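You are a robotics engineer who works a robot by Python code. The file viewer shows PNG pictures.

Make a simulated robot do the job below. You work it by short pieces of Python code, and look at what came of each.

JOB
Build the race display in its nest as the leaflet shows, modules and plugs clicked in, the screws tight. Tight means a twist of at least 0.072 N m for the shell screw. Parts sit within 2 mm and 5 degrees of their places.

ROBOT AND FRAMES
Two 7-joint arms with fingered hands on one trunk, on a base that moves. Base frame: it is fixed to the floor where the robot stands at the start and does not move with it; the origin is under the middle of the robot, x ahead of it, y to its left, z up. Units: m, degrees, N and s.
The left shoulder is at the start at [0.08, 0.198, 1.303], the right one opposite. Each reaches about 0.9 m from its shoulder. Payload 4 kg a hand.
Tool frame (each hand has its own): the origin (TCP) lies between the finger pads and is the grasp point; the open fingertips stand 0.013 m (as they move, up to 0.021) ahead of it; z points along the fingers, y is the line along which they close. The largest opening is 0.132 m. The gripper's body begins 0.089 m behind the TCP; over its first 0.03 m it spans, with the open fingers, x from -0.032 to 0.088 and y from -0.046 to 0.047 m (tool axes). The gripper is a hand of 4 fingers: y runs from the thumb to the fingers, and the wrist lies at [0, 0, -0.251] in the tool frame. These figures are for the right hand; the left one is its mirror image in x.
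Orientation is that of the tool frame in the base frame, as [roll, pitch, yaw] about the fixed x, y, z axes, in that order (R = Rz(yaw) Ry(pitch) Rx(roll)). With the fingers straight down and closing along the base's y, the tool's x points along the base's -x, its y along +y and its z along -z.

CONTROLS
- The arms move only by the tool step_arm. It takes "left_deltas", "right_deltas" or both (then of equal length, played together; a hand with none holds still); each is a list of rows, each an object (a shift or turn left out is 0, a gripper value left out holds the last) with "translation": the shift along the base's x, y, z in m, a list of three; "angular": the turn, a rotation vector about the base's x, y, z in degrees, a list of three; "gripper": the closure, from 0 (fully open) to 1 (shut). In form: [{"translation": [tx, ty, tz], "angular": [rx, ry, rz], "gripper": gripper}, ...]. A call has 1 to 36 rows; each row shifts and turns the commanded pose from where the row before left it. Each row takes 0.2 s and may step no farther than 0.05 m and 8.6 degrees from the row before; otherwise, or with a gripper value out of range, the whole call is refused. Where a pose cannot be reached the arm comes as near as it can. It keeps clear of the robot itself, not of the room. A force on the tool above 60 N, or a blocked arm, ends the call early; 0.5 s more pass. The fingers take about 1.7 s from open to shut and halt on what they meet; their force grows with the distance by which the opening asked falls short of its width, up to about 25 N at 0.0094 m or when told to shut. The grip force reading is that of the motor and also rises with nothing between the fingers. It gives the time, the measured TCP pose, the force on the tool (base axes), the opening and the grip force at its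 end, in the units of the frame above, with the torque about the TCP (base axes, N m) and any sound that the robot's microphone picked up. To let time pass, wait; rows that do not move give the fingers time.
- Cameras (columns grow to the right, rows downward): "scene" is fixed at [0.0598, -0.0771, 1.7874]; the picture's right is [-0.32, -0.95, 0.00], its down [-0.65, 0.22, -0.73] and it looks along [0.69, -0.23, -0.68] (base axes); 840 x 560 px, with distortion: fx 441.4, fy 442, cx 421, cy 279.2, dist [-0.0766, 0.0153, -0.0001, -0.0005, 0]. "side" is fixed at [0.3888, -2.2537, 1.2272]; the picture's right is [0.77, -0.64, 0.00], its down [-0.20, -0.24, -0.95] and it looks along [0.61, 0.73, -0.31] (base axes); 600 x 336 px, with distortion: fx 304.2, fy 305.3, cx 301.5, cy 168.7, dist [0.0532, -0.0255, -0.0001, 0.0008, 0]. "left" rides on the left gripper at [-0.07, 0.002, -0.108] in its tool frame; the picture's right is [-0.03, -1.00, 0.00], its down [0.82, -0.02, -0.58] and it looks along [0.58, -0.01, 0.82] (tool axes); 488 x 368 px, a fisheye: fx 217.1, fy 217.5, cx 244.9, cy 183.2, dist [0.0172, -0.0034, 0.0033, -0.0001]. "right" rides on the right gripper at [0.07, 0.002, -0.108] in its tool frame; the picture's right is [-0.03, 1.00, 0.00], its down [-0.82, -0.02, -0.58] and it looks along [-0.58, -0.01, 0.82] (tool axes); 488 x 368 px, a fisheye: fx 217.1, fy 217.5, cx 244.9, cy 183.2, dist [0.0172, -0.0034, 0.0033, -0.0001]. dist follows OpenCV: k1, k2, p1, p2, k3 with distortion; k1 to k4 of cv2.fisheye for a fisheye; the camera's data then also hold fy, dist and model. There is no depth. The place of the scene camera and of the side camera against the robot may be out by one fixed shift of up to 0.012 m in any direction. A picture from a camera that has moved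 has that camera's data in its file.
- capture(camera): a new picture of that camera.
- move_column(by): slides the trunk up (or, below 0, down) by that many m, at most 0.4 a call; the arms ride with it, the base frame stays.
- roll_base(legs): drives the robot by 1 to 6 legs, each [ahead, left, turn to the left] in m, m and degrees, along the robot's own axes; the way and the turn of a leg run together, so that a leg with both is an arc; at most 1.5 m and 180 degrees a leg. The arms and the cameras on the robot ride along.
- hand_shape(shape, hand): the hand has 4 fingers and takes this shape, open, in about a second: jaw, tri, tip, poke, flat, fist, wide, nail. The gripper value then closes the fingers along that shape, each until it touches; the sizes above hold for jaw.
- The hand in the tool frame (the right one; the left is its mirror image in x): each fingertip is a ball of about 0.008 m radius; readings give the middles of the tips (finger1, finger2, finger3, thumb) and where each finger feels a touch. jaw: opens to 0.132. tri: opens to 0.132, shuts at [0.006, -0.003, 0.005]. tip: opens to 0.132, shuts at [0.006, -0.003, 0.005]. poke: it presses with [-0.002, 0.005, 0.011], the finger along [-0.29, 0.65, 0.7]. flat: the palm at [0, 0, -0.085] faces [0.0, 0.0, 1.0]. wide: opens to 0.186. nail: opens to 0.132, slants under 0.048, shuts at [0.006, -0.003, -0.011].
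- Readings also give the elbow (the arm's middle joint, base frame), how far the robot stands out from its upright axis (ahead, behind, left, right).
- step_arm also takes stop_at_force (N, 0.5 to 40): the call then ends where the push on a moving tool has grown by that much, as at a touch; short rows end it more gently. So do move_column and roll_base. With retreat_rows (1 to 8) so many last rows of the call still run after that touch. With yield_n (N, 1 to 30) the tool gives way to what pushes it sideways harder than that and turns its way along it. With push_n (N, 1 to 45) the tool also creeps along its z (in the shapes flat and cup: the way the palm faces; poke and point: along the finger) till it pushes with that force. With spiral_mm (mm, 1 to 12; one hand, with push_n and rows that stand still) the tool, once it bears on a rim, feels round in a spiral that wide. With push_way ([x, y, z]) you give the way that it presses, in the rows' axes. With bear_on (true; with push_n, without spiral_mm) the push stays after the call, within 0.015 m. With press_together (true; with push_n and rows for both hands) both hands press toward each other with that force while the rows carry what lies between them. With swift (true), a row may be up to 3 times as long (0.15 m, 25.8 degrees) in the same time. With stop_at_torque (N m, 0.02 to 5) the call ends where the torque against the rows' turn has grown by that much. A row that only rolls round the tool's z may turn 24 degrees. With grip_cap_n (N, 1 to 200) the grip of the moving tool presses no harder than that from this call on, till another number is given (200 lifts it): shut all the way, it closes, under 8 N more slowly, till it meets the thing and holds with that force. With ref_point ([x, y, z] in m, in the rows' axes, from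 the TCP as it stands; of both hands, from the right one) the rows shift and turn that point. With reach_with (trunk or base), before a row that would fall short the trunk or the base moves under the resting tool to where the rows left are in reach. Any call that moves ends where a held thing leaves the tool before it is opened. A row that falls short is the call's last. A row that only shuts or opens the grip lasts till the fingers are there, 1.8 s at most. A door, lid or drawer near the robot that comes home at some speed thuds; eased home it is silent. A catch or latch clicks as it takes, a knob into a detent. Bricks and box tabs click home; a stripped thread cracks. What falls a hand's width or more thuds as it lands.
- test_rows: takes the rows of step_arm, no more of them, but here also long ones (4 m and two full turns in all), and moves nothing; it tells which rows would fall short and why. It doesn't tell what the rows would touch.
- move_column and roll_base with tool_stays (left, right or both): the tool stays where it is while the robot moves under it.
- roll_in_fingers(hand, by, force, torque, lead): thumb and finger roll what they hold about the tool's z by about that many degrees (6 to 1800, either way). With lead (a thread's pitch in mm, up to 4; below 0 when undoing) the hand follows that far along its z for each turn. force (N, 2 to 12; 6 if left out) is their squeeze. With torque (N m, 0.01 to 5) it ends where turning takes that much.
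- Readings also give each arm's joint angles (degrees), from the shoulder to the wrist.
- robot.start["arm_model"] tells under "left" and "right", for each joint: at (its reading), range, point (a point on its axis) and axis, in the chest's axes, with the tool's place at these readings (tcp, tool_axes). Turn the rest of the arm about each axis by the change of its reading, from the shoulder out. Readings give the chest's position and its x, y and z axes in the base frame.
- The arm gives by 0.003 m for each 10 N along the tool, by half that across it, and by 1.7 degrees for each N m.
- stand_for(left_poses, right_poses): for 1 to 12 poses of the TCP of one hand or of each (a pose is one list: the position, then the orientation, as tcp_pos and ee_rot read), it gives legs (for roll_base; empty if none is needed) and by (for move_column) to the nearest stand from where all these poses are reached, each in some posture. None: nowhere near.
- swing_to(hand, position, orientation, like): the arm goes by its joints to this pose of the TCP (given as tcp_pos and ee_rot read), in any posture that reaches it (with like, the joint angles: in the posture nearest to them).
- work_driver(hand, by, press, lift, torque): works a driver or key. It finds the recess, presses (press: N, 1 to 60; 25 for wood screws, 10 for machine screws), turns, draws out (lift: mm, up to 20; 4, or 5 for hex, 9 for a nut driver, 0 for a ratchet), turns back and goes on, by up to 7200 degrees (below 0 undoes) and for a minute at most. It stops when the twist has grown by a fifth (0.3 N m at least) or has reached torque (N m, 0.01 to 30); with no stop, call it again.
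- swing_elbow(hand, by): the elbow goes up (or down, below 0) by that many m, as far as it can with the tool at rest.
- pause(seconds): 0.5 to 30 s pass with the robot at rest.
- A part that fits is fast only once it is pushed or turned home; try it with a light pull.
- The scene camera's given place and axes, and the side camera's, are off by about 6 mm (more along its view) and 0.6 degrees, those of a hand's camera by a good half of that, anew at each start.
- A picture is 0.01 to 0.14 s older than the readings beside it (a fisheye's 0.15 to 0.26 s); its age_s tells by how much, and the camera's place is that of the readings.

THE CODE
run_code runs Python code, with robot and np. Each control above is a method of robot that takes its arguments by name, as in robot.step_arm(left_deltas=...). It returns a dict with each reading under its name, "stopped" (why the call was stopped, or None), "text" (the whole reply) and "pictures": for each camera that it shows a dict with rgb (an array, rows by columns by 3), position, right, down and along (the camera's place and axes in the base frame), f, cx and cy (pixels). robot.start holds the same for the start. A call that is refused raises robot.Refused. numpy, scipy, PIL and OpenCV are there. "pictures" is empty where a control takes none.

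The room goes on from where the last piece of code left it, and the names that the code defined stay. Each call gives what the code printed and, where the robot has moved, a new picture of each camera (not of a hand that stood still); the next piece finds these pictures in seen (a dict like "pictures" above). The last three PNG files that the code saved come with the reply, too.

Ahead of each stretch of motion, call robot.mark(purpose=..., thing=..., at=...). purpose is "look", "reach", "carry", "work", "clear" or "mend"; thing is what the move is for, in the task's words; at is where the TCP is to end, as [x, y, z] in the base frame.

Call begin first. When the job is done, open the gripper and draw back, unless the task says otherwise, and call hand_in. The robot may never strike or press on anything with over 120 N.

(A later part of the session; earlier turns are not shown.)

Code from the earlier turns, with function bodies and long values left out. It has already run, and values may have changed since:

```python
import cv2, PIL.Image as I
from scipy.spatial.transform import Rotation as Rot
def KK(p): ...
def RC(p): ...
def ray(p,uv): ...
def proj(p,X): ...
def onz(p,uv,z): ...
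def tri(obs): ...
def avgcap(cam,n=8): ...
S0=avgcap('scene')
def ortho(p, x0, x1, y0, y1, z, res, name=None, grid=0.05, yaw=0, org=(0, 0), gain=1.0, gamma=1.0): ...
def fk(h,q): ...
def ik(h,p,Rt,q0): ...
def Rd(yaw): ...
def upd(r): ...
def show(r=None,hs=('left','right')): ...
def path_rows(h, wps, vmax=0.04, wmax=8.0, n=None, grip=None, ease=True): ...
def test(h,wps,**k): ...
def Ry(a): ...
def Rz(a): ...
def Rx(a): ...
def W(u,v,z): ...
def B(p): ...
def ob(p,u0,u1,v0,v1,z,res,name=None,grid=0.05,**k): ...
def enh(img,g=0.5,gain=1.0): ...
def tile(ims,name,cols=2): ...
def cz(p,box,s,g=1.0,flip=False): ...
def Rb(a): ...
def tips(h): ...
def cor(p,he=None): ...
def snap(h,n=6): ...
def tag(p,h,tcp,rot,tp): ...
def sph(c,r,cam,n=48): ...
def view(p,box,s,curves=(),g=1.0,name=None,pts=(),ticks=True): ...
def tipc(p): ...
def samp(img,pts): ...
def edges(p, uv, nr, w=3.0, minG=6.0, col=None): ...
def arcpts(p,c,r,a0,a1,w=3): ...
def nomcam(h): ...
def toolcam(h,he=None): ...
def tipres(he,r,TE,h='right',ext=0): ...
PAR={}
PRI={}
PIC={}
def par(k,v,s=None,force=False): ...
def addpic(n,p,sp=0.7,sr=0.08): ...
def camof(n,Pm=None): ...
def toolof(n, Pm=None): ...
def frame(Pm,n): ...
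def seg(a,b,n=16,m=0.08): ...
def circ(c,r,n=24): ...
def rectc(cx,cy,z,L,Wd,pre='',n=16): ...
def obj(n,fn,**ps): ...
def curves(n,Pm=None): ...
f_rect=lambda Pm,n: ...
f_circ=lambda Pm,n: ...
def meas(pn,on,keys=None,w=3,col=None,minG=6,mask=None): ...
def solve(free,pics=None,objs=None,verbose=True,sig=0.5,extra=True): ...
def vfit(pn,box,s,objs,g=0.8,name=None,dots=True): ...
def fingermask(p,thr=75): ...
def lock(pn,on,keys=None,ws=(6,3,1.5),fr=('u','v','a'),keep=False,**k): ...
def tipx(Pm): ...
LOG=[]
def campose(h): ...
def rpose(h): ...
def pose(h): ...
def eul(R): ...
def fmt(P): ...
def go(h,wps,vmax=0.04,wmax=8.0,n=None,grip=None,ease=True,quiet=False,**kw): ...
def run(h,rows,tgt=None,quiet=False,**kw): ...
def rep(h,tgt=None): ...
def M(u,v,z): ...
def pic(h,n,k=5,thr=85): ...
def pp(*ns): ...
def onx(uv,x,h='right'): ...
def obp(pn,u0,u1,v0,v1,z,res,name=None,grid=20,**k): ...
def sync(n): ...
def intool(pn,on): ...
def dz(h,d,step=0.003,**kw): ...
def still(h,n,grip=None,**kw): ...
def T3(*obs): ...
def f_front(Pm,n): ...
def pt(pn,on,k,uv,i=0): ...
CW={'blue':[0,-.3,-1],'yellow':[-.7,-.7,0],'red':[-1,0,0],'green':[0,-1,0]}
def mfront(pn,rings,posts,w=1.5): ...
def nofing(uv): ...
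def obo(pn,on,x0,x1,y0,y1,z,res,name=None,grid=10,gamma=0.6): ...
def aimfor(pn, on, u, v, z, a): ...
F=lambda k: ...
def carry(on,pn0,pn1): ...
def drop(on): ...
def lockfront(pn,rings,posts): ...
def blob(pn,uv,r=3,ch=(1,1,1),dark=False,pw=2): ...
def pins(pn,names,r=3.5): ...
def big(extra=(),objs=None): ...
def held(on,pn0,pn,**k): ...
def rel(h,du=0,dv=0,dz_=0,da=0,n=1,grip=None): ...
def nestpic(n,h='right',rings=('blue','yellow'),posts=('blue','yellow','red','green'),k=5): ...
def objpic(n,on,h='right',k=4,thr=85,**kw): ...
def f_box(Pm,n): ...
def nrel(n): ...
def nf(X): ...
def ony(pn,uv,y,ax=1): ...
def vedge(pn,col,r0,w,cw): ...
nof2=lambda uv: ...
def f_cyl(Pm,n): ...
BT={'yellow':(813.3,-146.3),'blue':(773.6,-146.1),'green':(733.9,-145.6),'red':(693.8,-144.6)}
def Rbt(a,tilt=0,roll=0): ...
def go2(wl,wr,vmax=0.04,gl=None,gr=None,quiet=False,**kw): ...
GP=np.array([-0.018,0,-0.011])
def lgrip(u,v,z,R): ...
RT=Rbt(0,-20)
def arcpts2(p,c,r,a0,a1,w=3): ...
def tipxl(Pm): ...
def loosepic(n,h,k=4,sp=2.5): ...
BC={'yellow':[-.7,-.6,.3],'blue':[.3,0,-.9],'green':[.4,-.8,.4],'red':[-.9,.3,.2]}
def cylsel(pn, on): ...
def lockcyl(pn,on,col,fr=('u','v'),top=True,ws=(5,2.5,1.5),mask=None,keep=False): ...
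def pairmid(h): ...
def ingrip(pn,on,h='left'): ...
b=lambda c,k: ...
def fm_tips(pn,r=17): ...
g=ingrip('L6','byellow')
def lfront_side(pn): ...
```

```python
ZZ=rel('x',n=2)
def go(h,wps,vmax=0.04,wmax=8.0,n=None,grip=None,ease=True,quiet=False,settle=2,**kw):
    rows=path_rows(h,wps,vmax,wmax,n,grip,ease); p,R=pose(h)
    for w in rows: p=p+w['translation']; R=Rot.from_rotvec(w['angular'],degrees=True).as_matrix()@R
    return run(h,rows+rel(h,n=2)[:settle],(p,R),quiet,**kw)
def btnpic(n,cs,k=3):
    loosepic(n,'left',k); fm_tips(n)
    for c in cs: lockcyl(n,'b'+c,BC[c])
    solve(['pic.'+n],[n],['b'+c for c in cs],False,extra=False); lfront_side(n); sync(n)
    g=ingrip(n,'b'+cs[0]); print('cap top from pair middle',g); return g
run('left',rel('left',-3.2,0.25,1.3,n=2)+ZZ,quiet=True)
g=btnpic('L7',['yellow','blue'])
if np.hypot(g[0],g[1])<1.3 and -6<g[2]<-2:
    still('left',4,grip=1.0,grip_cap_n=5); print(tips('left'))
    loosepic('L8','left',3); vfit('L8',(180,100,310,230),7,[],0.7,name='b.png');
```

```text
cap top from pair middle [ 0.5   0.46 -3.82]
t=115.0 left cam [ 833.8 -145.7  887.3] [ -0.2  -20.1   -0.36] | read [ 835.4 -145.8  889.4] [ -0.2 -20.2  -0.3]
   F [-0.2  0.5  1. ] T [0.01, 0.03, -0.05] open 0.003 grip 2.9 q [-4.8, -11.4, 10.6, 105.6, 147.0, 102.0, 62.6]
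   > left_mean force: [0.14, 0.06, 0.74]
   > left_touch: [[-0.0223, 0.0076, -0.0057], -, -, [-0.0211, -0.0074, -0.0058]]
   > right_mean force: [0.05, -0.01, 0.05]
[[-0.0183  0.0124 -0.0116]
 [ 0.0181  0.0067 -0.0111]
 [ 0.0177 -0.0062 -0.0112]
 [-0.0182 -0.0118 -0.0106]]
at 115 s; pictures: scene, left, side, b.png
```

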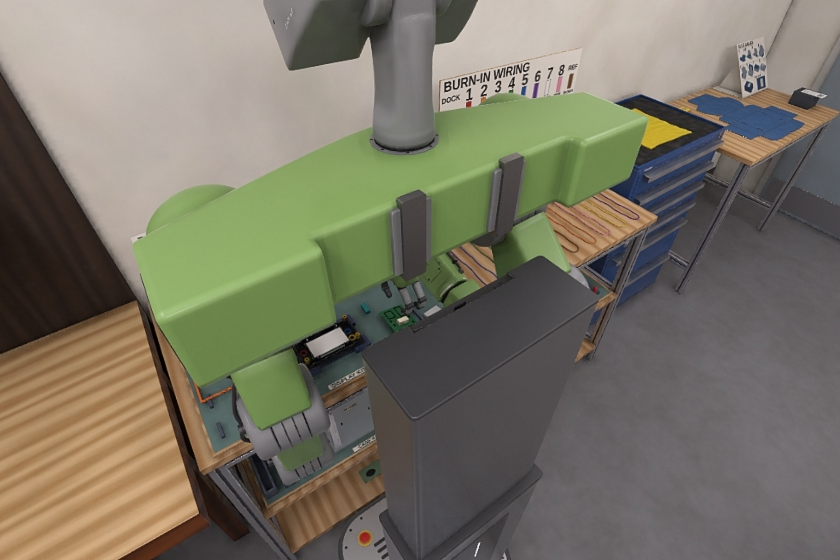

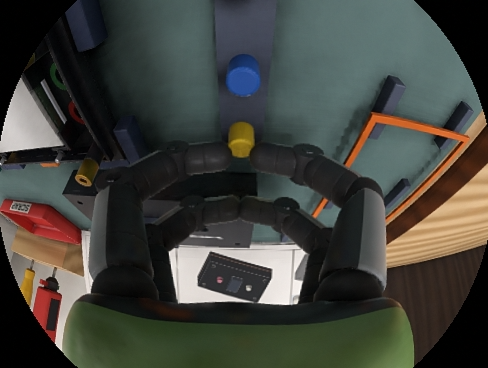

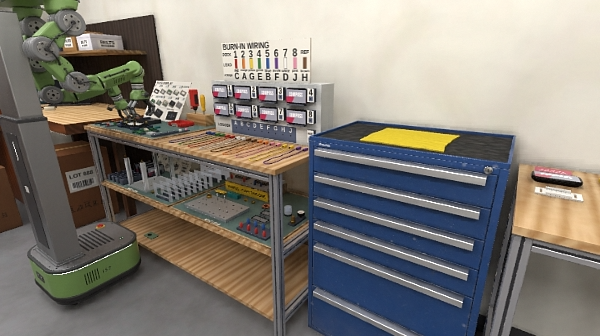

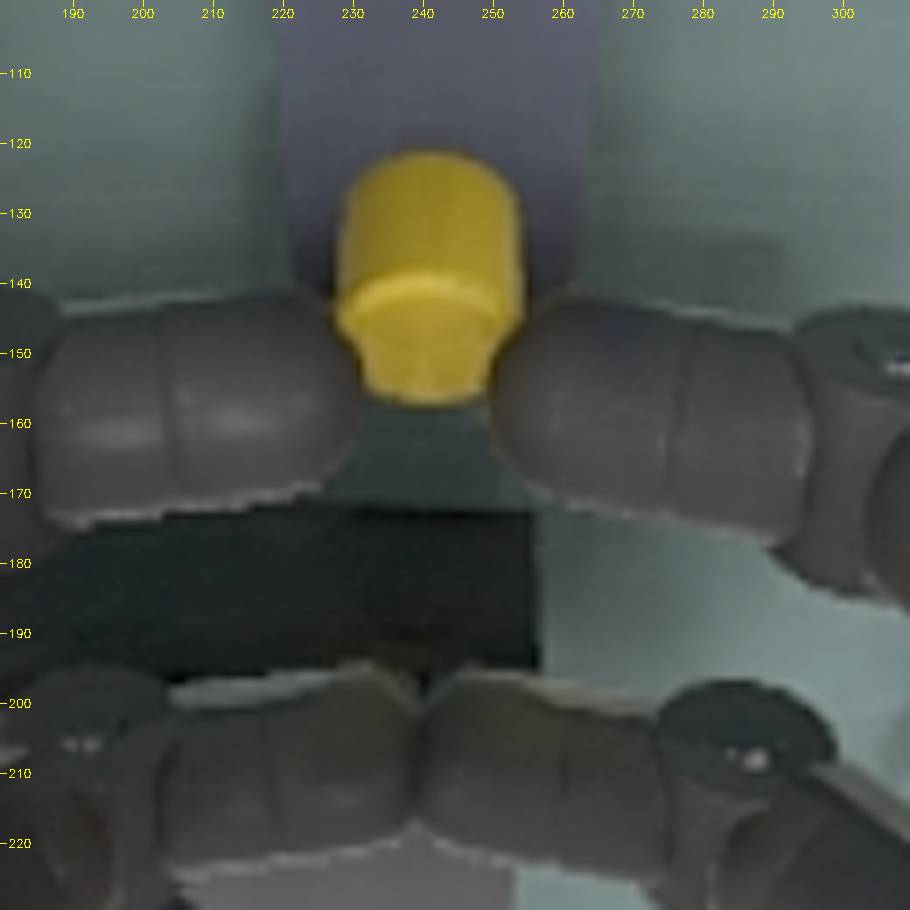

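```python
robot.mark(purpose='carry',thing='yellow button (step 5)',at=lgrip(763.6,-369.2,903,RT)[0].tolist())
run('left',rel('left',n=2)+rel('left',dz_=3.5,n=2)+ZZ); print(tips('left'))
loosepic('L9','left',3); 
tile([vfit('L8',(210,105,275,175),9,[],0.7),vfit('L9',(210,105,275,175),9,[],0.7)],'b.png')
```

```text
t=116.3 left cam [ 836.  -145.9  890.7] [ -0.13 -20.18  -0.23] | read [ 836.2 -145.4  892.3] [ -0.2 -20.2  -0.3]
   F [-0.4  0.  -0.3] T [0.0, 0.02, 0.0] open 0.0024 grip 2.6 q [-4.9, -11.3, 10.8, 105.6, 146.8, 102.4, 62.4]
   > left_mean force: [0.33, 0.21, -0.39]
   > left_touch: [[-0.023, 0.007, -0.0041], -, -, [-0.0233, -0.0075, -0.0041]]
   > right_mean force: [0.05, 0.39, -0.27]
[[-0.0184  0.0119 -0.0095]
 [ 0.0181  0.0067 -0.0111]
 [ 0.0177 -0.0062 -0.0112]
 [-0.0176 -0.0128 -0.0109]]
at 116 s; pictures: scene, side, b.png
```

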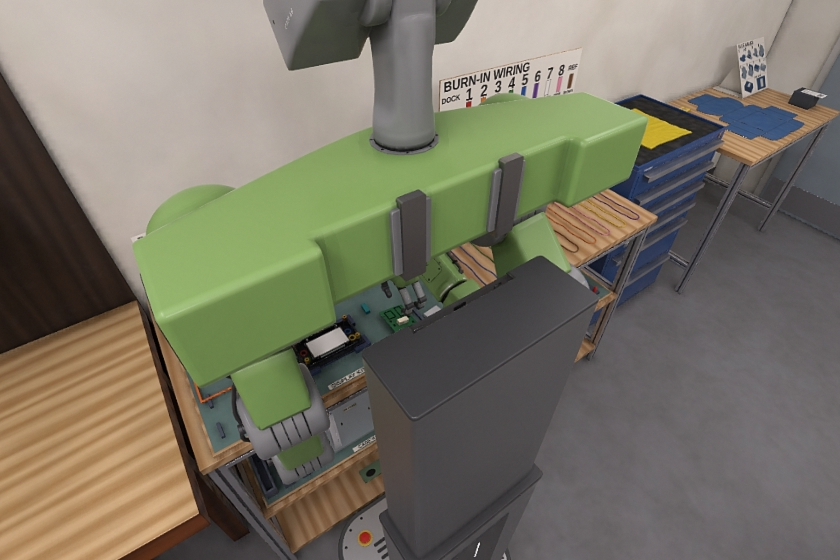

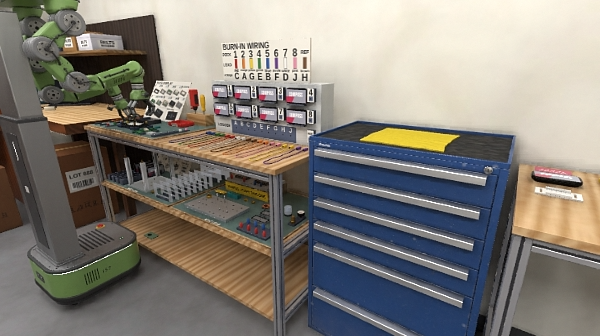

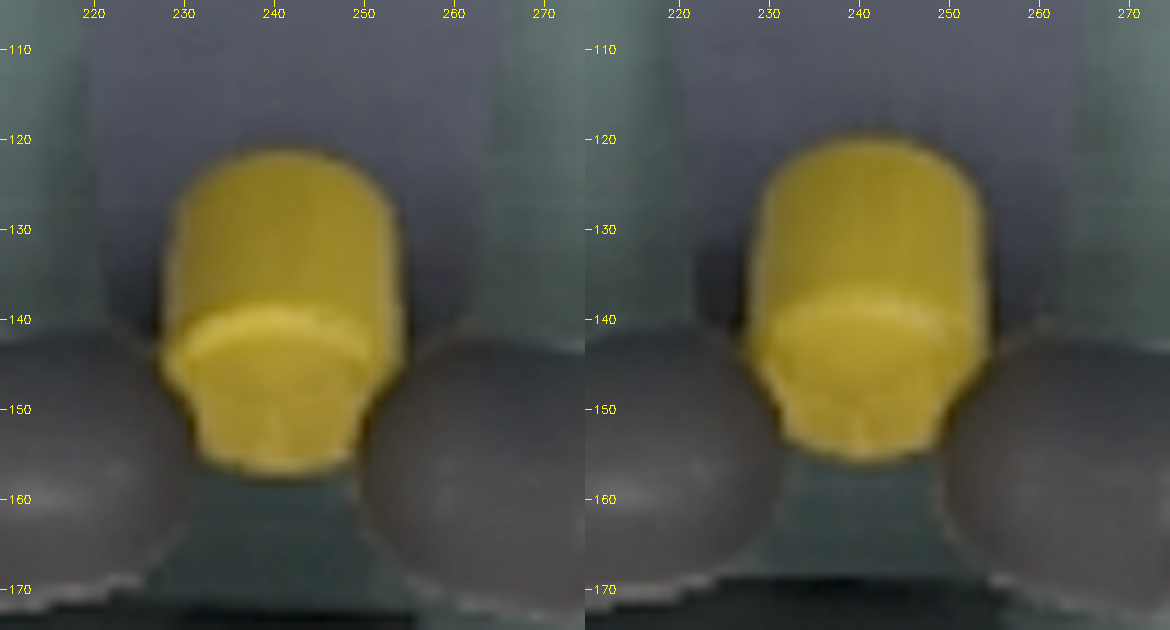

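```python
def tipc2(pn):
    t,R=toolof(pn); q=camof(pn); return [sph(t+R@tp,0.008,q['position']) for tp in PIC[pn]['tips']]
tile([view(camof(pn),(180,125,300,230),6,tipc2(pn),0.55) for pn in ('L7','L9')]+[view(camof(pn),(150,115,330,230),4,tipc2(pn),0.55) for pn in ('R36','R44')],'b.png')
print(PIC['L7']['tips'])
```

```text
[[-0.0177  0.0187 -0.011 ]
 [ 0.0183  0.0194 -0.0106]
 [ 0.018  -0.0189 -0.0099]
 [-0.0187 -0.0189 -0.0108]]
at 116 s; pictures: b.png
```

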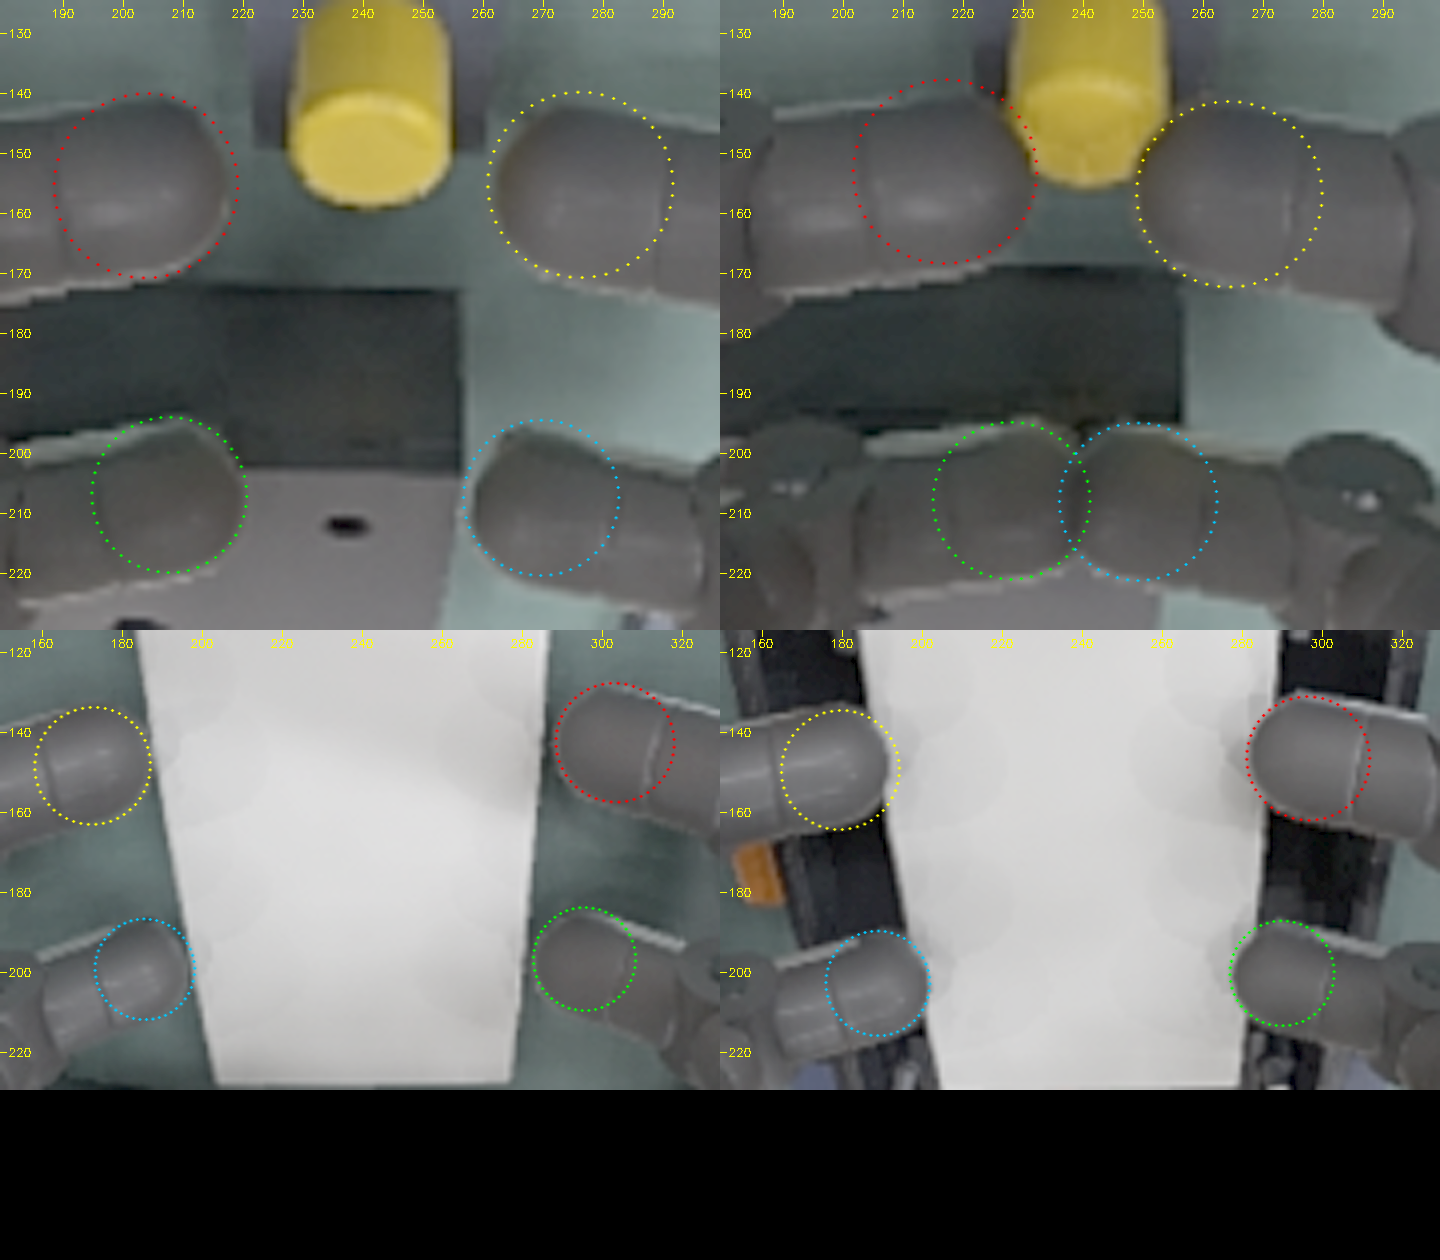

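```python
def ring(c):
    sx,sy={'blue':(1,-1),'yellow':(-1,-1),'red':(1,1),'green':(-1,1)}[c]; o,R=frame(PAR,'front'); return B(o+R@np.array([sx*F('rx_'),sy*F('ry_'),0])*1e-3)*1000
print({c:ring(c) for c in BT})
r=run('left',rel('left',dz_=12,n=3)+ZZ)
loosepic('L10','left',3); fm_tips('L10')
lockcyl('L10','bblue',BC['blue']); solve(['pic.L10'],['L10'],['bblue'],False,extra=False); lfront_side('L10'); sync('L10')
vfit('L10',(200,85,285,175),10,[],0.7,name='b.png')
y=ring('yellow')
wp=[lgrip(810,-160,945,RT),lgrip(y[0],y[1]+30,948,RT),lgrip(y[0],y[1],940,RT),lgrip(y[0],y[1],903,RT)]
test('left',wp)
```

```text
{'yellow': array([ 763.1236, -369.1674,  881.5574]), 'blue': array([ 788.8436, -369.4001,  881.5574]), 'green': array([ 764.2737, -242.0514,  881.5574]), 'red': array([ 789.9937, -242.2841,  881.5574])}
t=117.4 left cam [ 835.  -143.2  903. ] [ -0.21 -20.19  -0.24] | read [ 834.3 -144.   904.4] [ -0.2 -20.2  -0.3]
   F [-0.9 -0.6  1. ] T [0.05, 0.0, 0.01] open 0.0024 grip 3.3 q [-4.7, -11.8, 12.1, 107.0, 145.4, 105.4, 60.8]
   > left_mean force: [0.17, -0.62, -0.25]
   > left_touch: [[-0.0226, 0.0066, -0.0045], -, -, [-0.0222, -0.0075, -0.0039]]
   > right_mean force: [-0.06, 0.27, -0.05]
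9 every row is in reach
left fingertips at the last pose, as now bent (base frame): [[0.841, -0.157, 0.902], [0.872, -0.142, 0.915], [0.868, -0.131, 0.915], [0.835, -0.134, 0.902]]
at 117 s; pictures: scene, left, side, b.png
```

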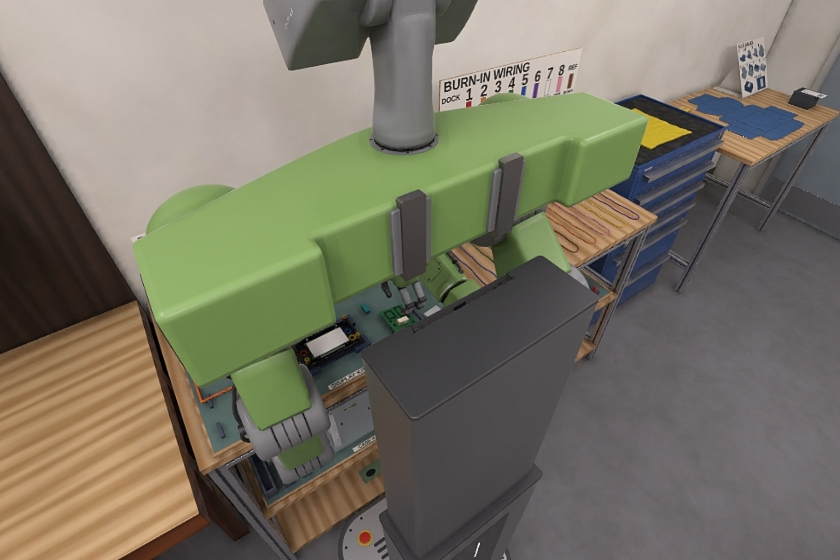

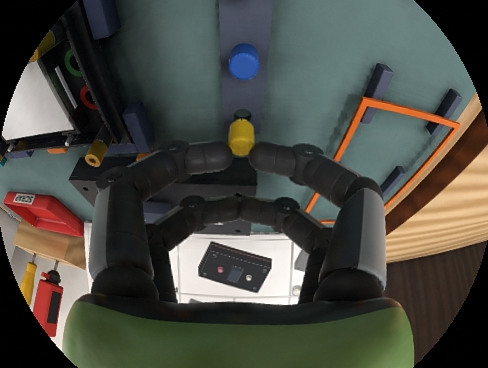

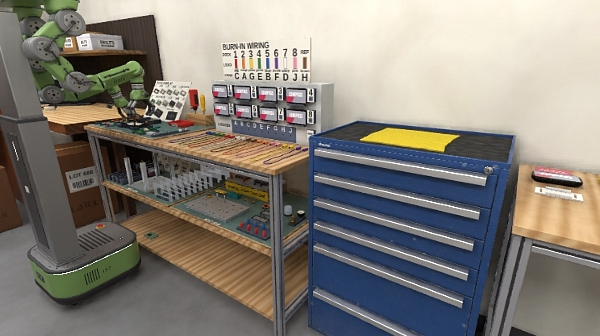

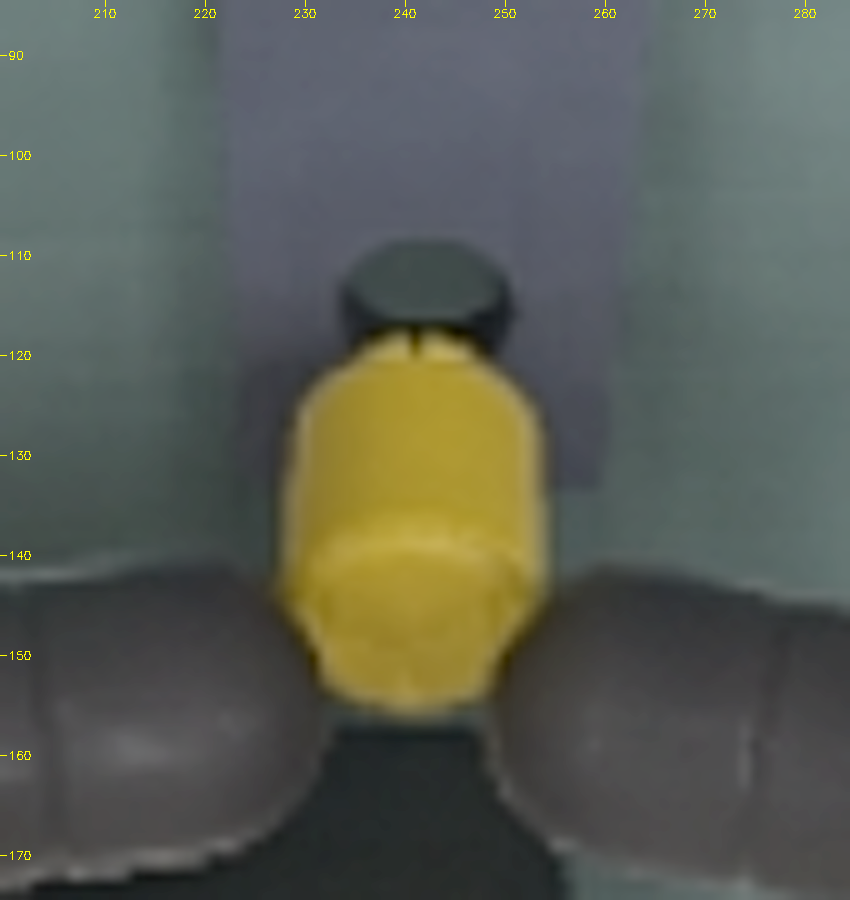

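```python
def f_btn(Pm,n):
    C=f_cyl(Pm,n); C['s']=circ((0,0,-Pm[n+'.h']-Pm[n+'.sl']),Pm[n+'.sr']); return C
def heldcyl_init(pn,src,on,col):
    o=[PAR[src+'.'+k] for k in 'uvz']; drop(on)
    obj(on,f_btn,u=(o[0],0.3),v=(o[1],0.3),z=(o[2]+1.5,3),rx=(0,1),ry=(0,1),r=(PAR[src+'.r'],None),h=(PAR[src+'.h'],None),sl=(5,None),sr=(4.6,None))
    lockcyl(pn,on,col,fr=('u','v','z','rx','ry'),ws=(4,2,1.5),keep=True); pp(on); return intool(pn,on)[0]
fm_tips('L9',15.5); lockcyl('L9','bblue',BC['blue']); solve(['pic.L9'],['L9'],['bblue'],False,extra=False); lfront_side('L9')
HB=heldcyl_init('L9','byellow','hb',BC['yellow']); print(HB)
def heldcyl(pn,on,loc,col,tgt,sp=0.4):
    t,R=toolof(pn); o=B(t+R@(np.array(loc)*1e-3))*1000; drop(on)
    for k,v in zip('uvz',o): par(on+'.'+k,v,sp,True)
    par(on+'.rx',0,2,True); par(on+'.ry',0,2,True)
    lockcyl(pn,on,col,fr=('u','v','z','rx','ry'),ws=(3,1.5),keep=True)
    o,Ro=frame(PAR,on); bot=B(o+Ro@np.array([0,0,-(PAR[on+'.h']+PAR[on+'.sl'])*1e-3]))*1000
    print('top-tgt',np.round(B(o)*1000-tgt,2),'stem end-tgt',np.round(bot-tgt,2),'tilt',round(PAR[on+'.rx'],1),round(PAR[on+'.ry'],1),'in tool',intool(pn,on)[0]); return bot-tgt
def hold(loc,u,v,z,R): return (M(u,v,z)-R@(np.array(loc)*1e-3),R)
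sync('L10')
go('left',[hold(HB,810,-160,940,RT),hold(HB,y[0],y[1]+30,942,RT),hold(HB,y[0],y[1],935,RT),hold(HB,y[0],y[1],y[2]+18.8+9,RT)],vmax=0.035)
loosepic('L11','left',4)
vfit('L11',(100,20,400,260),5,['front'],0.6,name='b.png',dots=False);
```

```text
hb {'u': 813.75, 'v': -146.36, 'z': 891.88, 'rx': -0.56, 'ry': 0.08, 'r': 6.9, 'h': 13.8, 'sl': 5.0, 'sr': 4.6}
[-20.43  -0.55  -5.45]
t=118.6 left cam [ 828.4 -176.8  941.8] [ -0.29 -19.83   0.08] | read [ 828.9 -175.7  941.8] [ -0.2 -19.9   0.1] | aim [ 784.2 -369.7  911.2] [  0. -20.  -0.]
   F [-0.3 -0.1  0. ] T [0.02, 0.01, -0.02] open 0.0002 grip 3.4 q [-11.0, -12.7, 16.7, 110.2, 137.6, 116.1, 60.8]
   > stopped in row 4 (left hand): the held thing left the tool; the commanded pose is now the measured one
at 119 s; pictures: scene, left, side, b.png
```

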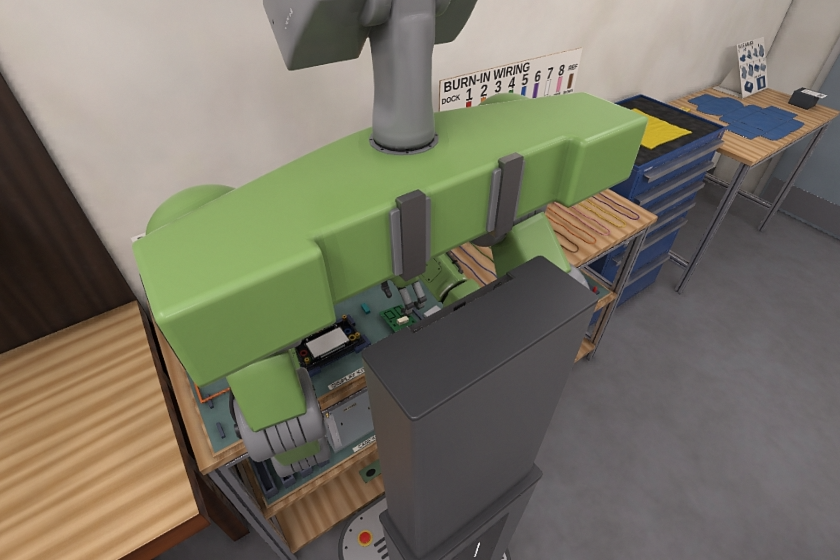

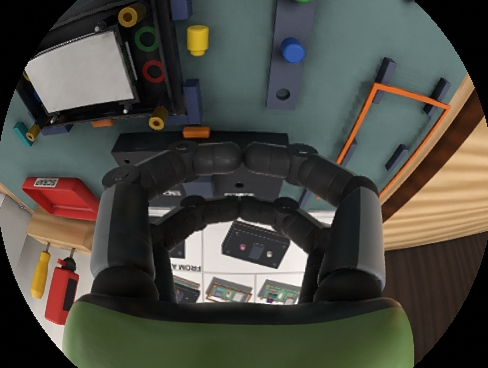

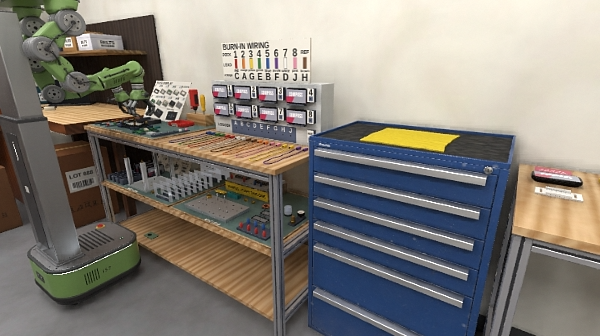

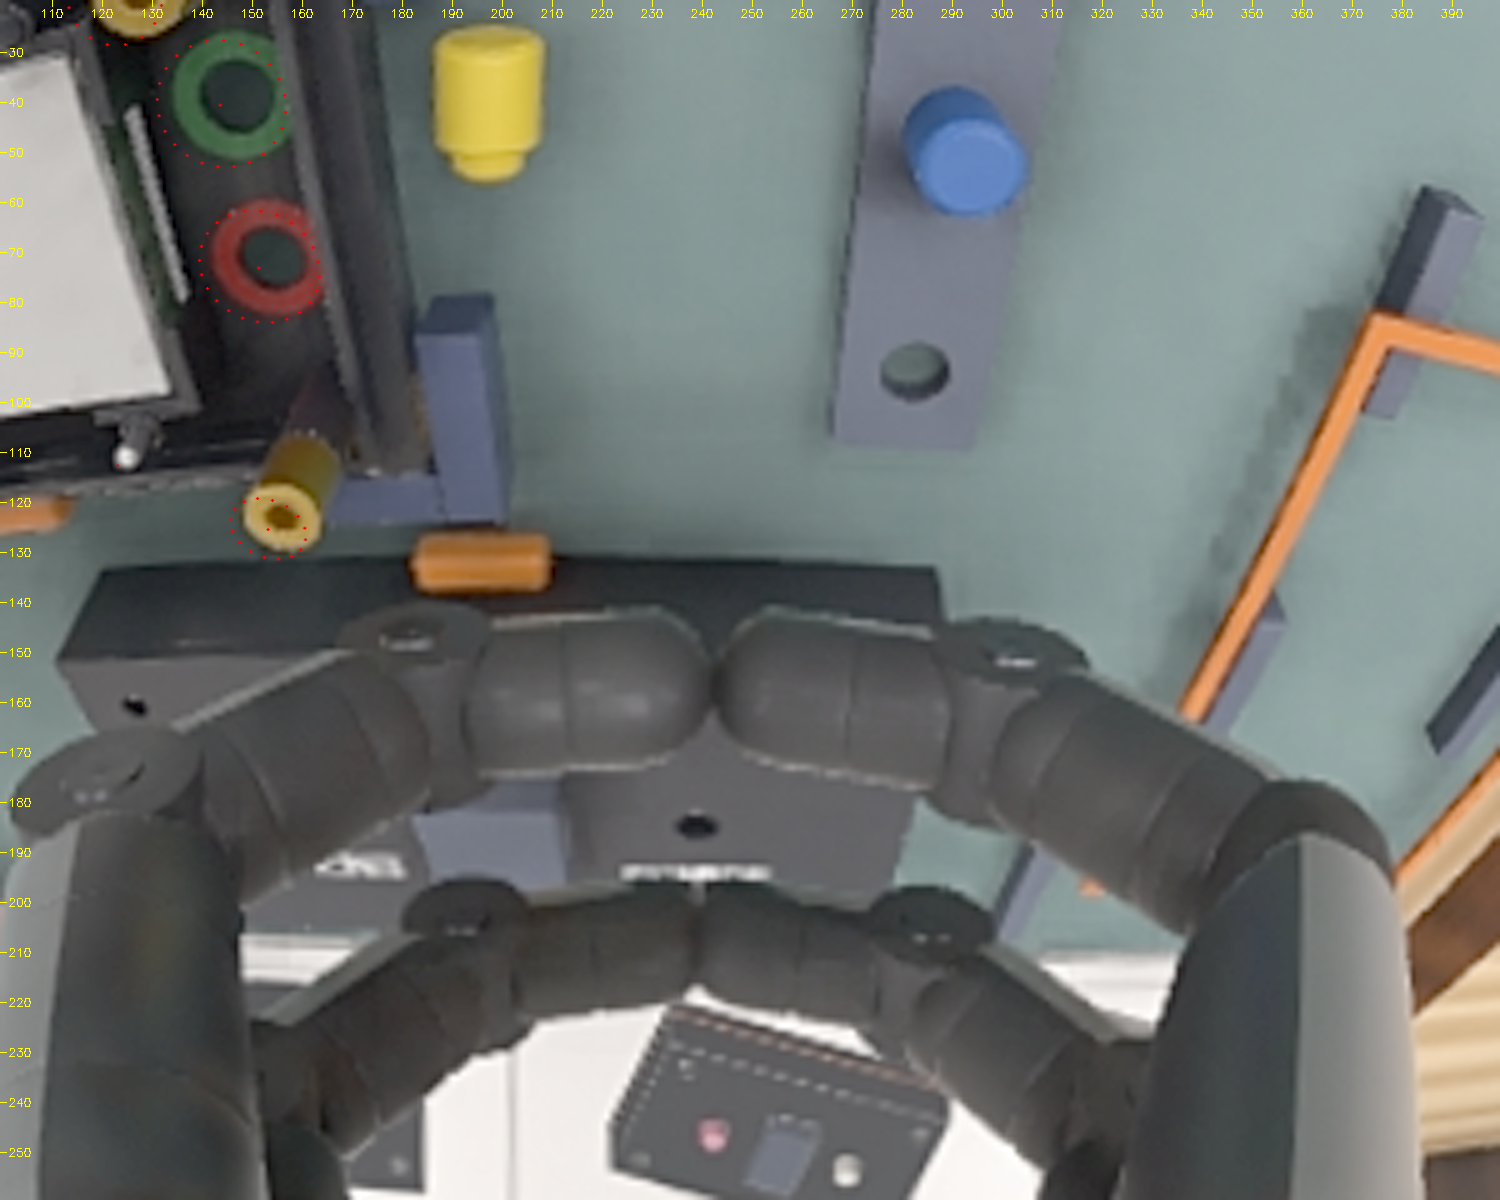

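```python
loosepic('L11','left',5)
for w in (5,2,1.5):
    mfront('L11',['green','red'],['red','green'],w); solve(['pic.L11'],['L11'],['front'],False,extra=False)
lockcyl('L11','bblue',BC['blue']); solve(['pic.L11'],['L11'],['front','bblue'],False,extra=False); pp('pic.L11')
tile([obp('L11',720,830,-250,-130,876.6,0.15,grid=10,gamma=0.55),obp('L11',720,830,-250,-130,869.7,0.15,grid=10,gamma=0.55)],'a.png')
print(np.round(B(camof('L11')['position'])*1000))
```

```text
pic.L11 {'0': 0.3, '1': -1.15, '2': 3.01, '3': 0.04, '4': 0.02, '5': -0.01}
[ 724. -175. 1024.]
at 119 s; pictures: a.png
```

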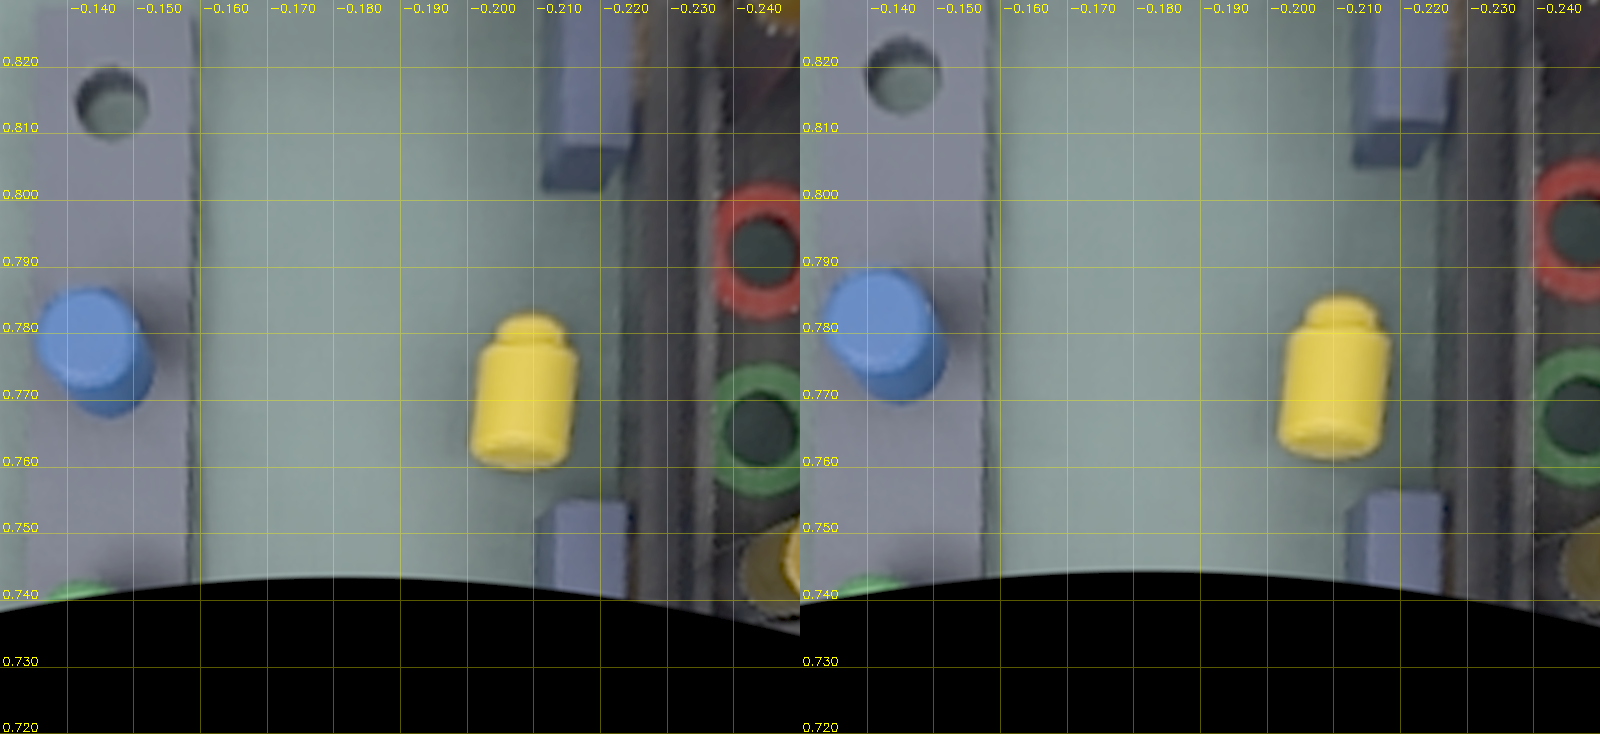

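```python
print(GP,BT,BC,CW)
print(list(PIC.keys()))
view(camof('L11'),(0,0,488,368),3,name='a.png')
```

```text
[-0.018  0.    -0.011] {'yellow': (813.3, -146.3), 'blue': (773.6, -146.1), 'green': (733.9, -145.6), 'red': (693.8, -144.6)} {'yellow': [-0.7, -0.6, 0.3], 'blue': [0.3, 0, -0.9], 'green': [0.4, -0.8, 0.4], 'red': [-0.9, 0.3, 0.2]} {'blue': [0, -0.3, -1], 'yellow': [-0.7, -0.7, 0], 'red': [-1, 0, 0], 'green': [0, -1, 0]}
['R3', 'R4', 'R5', 'L2', 'L3', 'R6', 'R7', 'R8', 'R9', 'R10', 'R11', 'R12', 'R13', 'R14', 'R15', 'R16', 'R17', 'R18', 'R19', 'R20', 'R21', 'R22', 'R23', 'R24', 'R25', 'R26', 'R27', 'R28', 'R29', 'R30', 'R31', 'R32', 'R33', 'R34', 'R35', 'R36', 'R37', 'R38', 'R39', 'R40', 'R41', 'R42', 'R43', 'R44', 'R45', 'L4', 'R46', 'L5', 'L6', 'L7', 'L8', 'L9', 'L10', 'L11']
at 119 s; pictures: a.png
```

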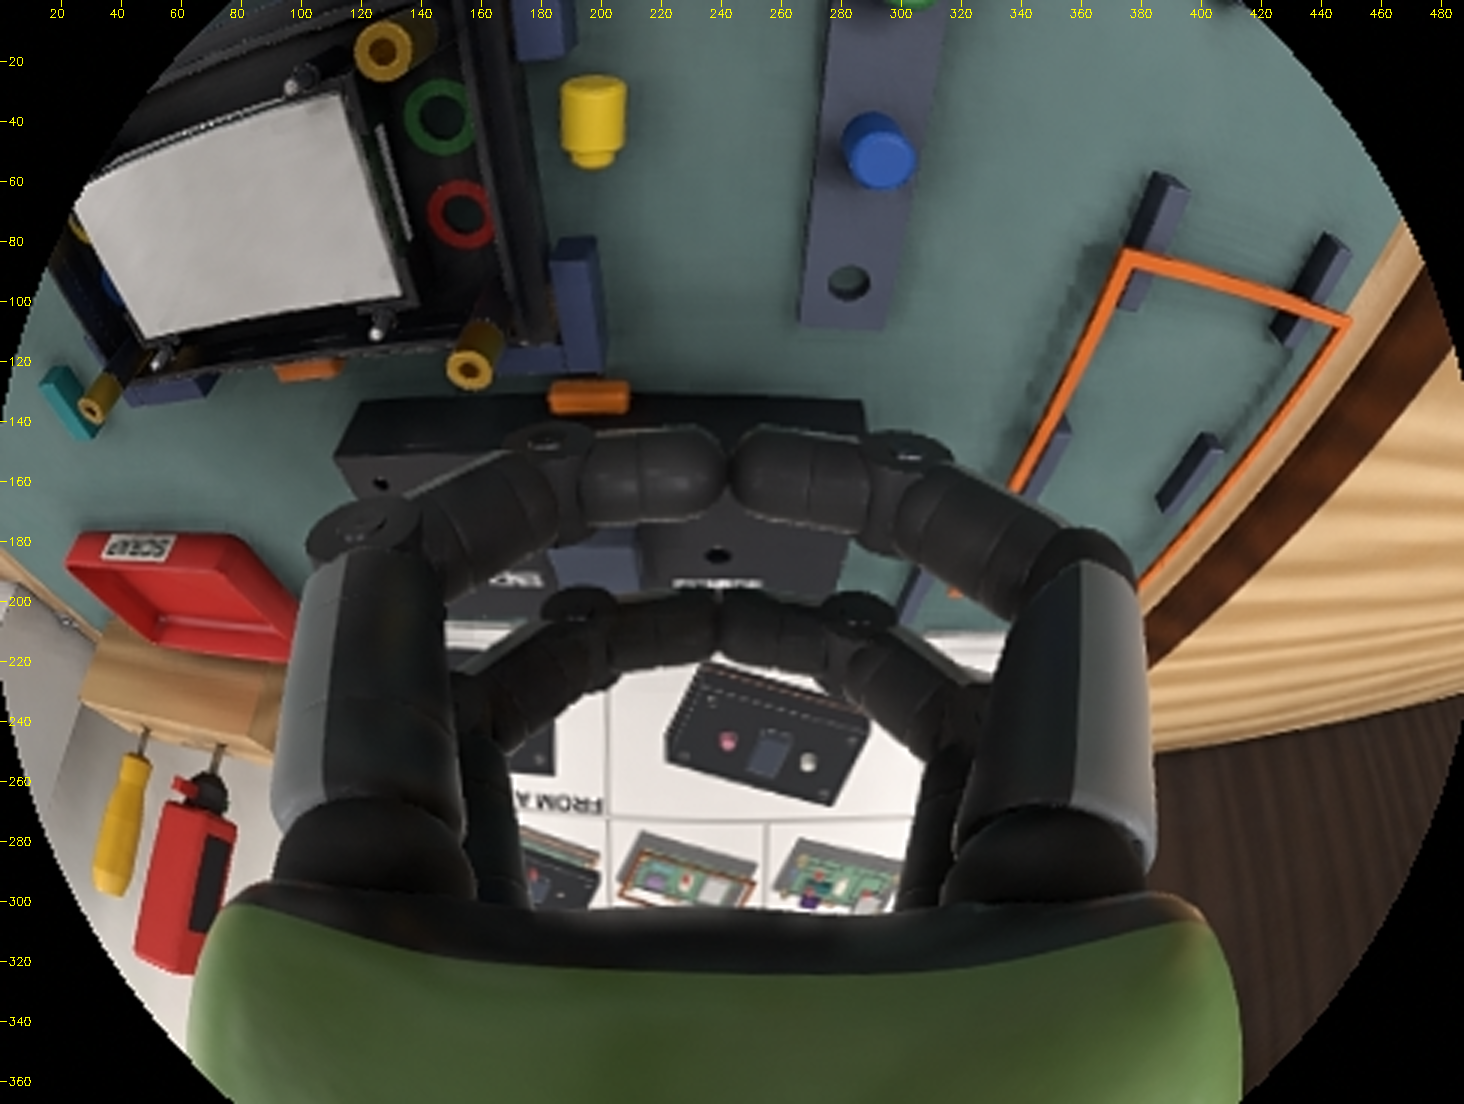

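```python
ob(S0,0.55,1.2,-0.75,0.12,0.8697,0.0008,'a.png',0.05)
obp('L11',700,880,-280,-100,876.6,0.2,'b.png',10)
for n in PIC:
    p=PIC[n]; print(n, np.round(p['tips'][0]*1000,1), fmt(toolof(n)))
```

```text
R3 [18.4 74.   5.3] [ 837.7 -554.6 1097. ] [-179.83   -0.2     0.  ]
R4 [18.  38.6  0.7] [ 916.4 -614.5  999.8] [-111.78    0.1    -0.18]
R5 [18.  38.6  0.7] [ 973.6 -637.9  924.8] [-111.33   -0.12   -0.17]
L2 [-17.5  74.5   5.6] [ 757.  -162.5 1104.1] [  0.46 -11.87  -0.05]
L3 [-17.5  74.5   5.6] [ 939.3 -165.6 1100.6] [  0.42 -11.96  -0.  ]
R6 [18.1 29.6 -5.5] [ 973.  -642.7  887.1] [-111.18   -0.05   -0.04]
R7 [17.6 39.2 -1.4] [ 969.3 -644.3  885.2] [-111.29   -0.12    0.09]
R8 [17.6 39.2 -1.4] [ 967.4 -643.4  876.7] [-111.15   -0.01   -0.07]
R9 [17.6 39.2 -1.4] [ 967.9 -643.8  876.7] [-111.14   -0.03   -0.04]
R10 [ 18.3  30.8 -10.2] [ 969.  -643.7  875.9] [-111.3    -0.1    -0.03]
R11 [18.4 35.6 -6. ] [ 970.1 -644.9  876. ] [-111.33   -0.08    0.01]
R12 [18.7 33.6 -8.3] [ 969.9 -644.5  870.2] [-111.22   -0.      0.04]
R13 [18.3 31.2 -9.8] [ 969.3 -644.3  870.2] [-111.29    0.07    0.1 ]
R14 [18.3 31.2 -9.8] [ 964.6 -645.3  894.9] [-111.29   -0.      0.1 ]
R15 [18.5 29.7 -8.6] [ 778.3 -310.1  936.9] [-89.97   0.21  -0.19]
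R16 [18.5 29.7 -8.6] [ 776.7 -314.6  903.3] [-90.49  -0.16   0.14]
R17 [18.3 29.9 -9.4] [ 776.2 -313.1  896.6] [-90.99  -0.23   0.13]
R18 [18.3 29.9 -9.4] [ 775.7 -312.7  889.8] [-90.93  -0.24   0.06]
R19 [18.3 29.9 -9.4] [ 775.6 -313.   886.7] [-90.72  -0.28   0.16]
R20 [18.3 29.9 -9.4] [ 776.2 -312.9  886.7] [-90.78  -0.28   0.19]
R21 [17.5 34.1 -6.1] [ 776.9 -312.6  924.3] [-90.71  -0.25   0.29]
R22 [17.5 34.1 -6.1] [ 852.2 -582.3  894.4] [-120.63    0.33   -0.33]
R23 [17.5 34.1 -6.1] [ 854.5 -580.8  871.2] [-120.69   -0.26    0.19]
R24 [18.7 30.8 -9.5] [ 855.3 -581.8  889.5] [-120.73   -0.24    0.11]
R25 [18.7 30.8 -9.5] [ 777.3 -300.9  905.7] [-90.39  -0.19  -0.15]
R26 [18.7 30.8 -9.5] [ 776.8 -305.2  898.4] [-90.33   0.35  -0.07]
R27 [18.7 30.8 -9.5] [ 776.3 -305.8  893.1] [-90.89   0.29  -0.16]
R28 [18.6 31.  -9.1] [ 776.4 -304.9  893.5] [-90.8    0.37  -0.01]
R29 [ 17.8  30.  -10.4] [ 776.6 -304.1  889.2] [-90.29   0.05   0.26]
R30 [17.7 35.3 -7.3] [ 777.2 -310.7  927.5] [-90.29   0.25   0.37]
R31 [18.3 35.2  5.3] [ 882.9 -362.2  909.5] [-83.07   0.22   0.06]
R32 [17.3 36.1  5.6] [ 887.3 -362.6  884. ] [-83.15   0.24  -0.08]
R33 [18.5 24.7  5.2] [ 888.2 -363.2  892.2] [-83.64  -0.18  -0.25]
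R34 [18.5 24.7  5.2] [ 899.2 -360.1  887. ] [-83.56  -0.15  -0.24]
R35 [18.3 35.8 -6.1] [ 902.9 -363.   883.8] [-82.65  -0.06   0.12]
R36 [18.3 35.8 -6.1] [ 901.3 -363.1  872.3] [-82.59  -0.09   0.17]
R37 [18.6 31.3 -9.9] [ 899.7 -362.4  888.1] [-82.66  -0.16   0.4 ]
R38 [ 18.7  31.3 -10.8] [ 775.4 -308.   906.1] [-89.86   0.18  -0.46]
R39 [ 18.7  31.3 -10.8] [ 778.3 -307.   897.9] [-90.43   0.25  -0.42]
R40 [ 18.7  31.3 -10.8] [ 778.4 -307.3  895.6] [-90.38   0.22  -0.44]
R41 [ 18.7  31.3 -10.8] [ 776.8 -306.8  894. ] [-90.04   0.2   -0.44]
R42 [ 18.7  31.3 -10.8] [ 775.5 -307.   892.2] [-89.81   0.19  -0.46]
R43 [ 18.7  31.3 -10.8] [ 776.4 -306.7  892.6] [-90.32   0.27  -0.55]
R44 [ 18.   31.2 -10.4] [ 777.5 -307.3  889.8] [-90.33   0.14  -0.49]
R45 [18.1 33.  -7.2] [ 775.7 -311.3  935. ] [-90.24   0.29  -0.52]
L4 [-17.4  21.3 -11.6] [ 832.1 -146.5  924.5] [  0.25 -19.91   0.05]
R46 [18.1 33.  -7.2] [ 725.5 -507.3  964.8] [-90.29  -0.16   0.09]
L5 [-17.7  18.7 -11. ] [ 832.2 -148.5  897.5] [ -0.11 -20.31  -0.2 ]
L6 [-17.7  18.7 -11. ] [ 837.9 -146.6  890.6] [ -0.14 -20.17  -0.33]
L7 [-17.7  18.7 -11. ] [ 834.1 -146.8  891.5] [ -0.17 -20.17  -0.38]
L8 [-18.3  12.4 -11.6] [ 833.8 -145.7  887.3] [ -0.2  -20.1   -0.36]
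L9 [-18.4  11.9  -9.5] [ 834.8 -147.   893.8] [ -0.05 -20.16  -0.27]
L10 [-18.4  11.9  -9.5] [ 834.4 -143.4  903.9] [ -0.22 -20.2   -0.24]
L11 [-18.7   7.  -12.1] [ 828.4 -177.9  944.7] [ -0.31 -19.82   0.13]
at 119 s; pictures: a.png, b.png
```

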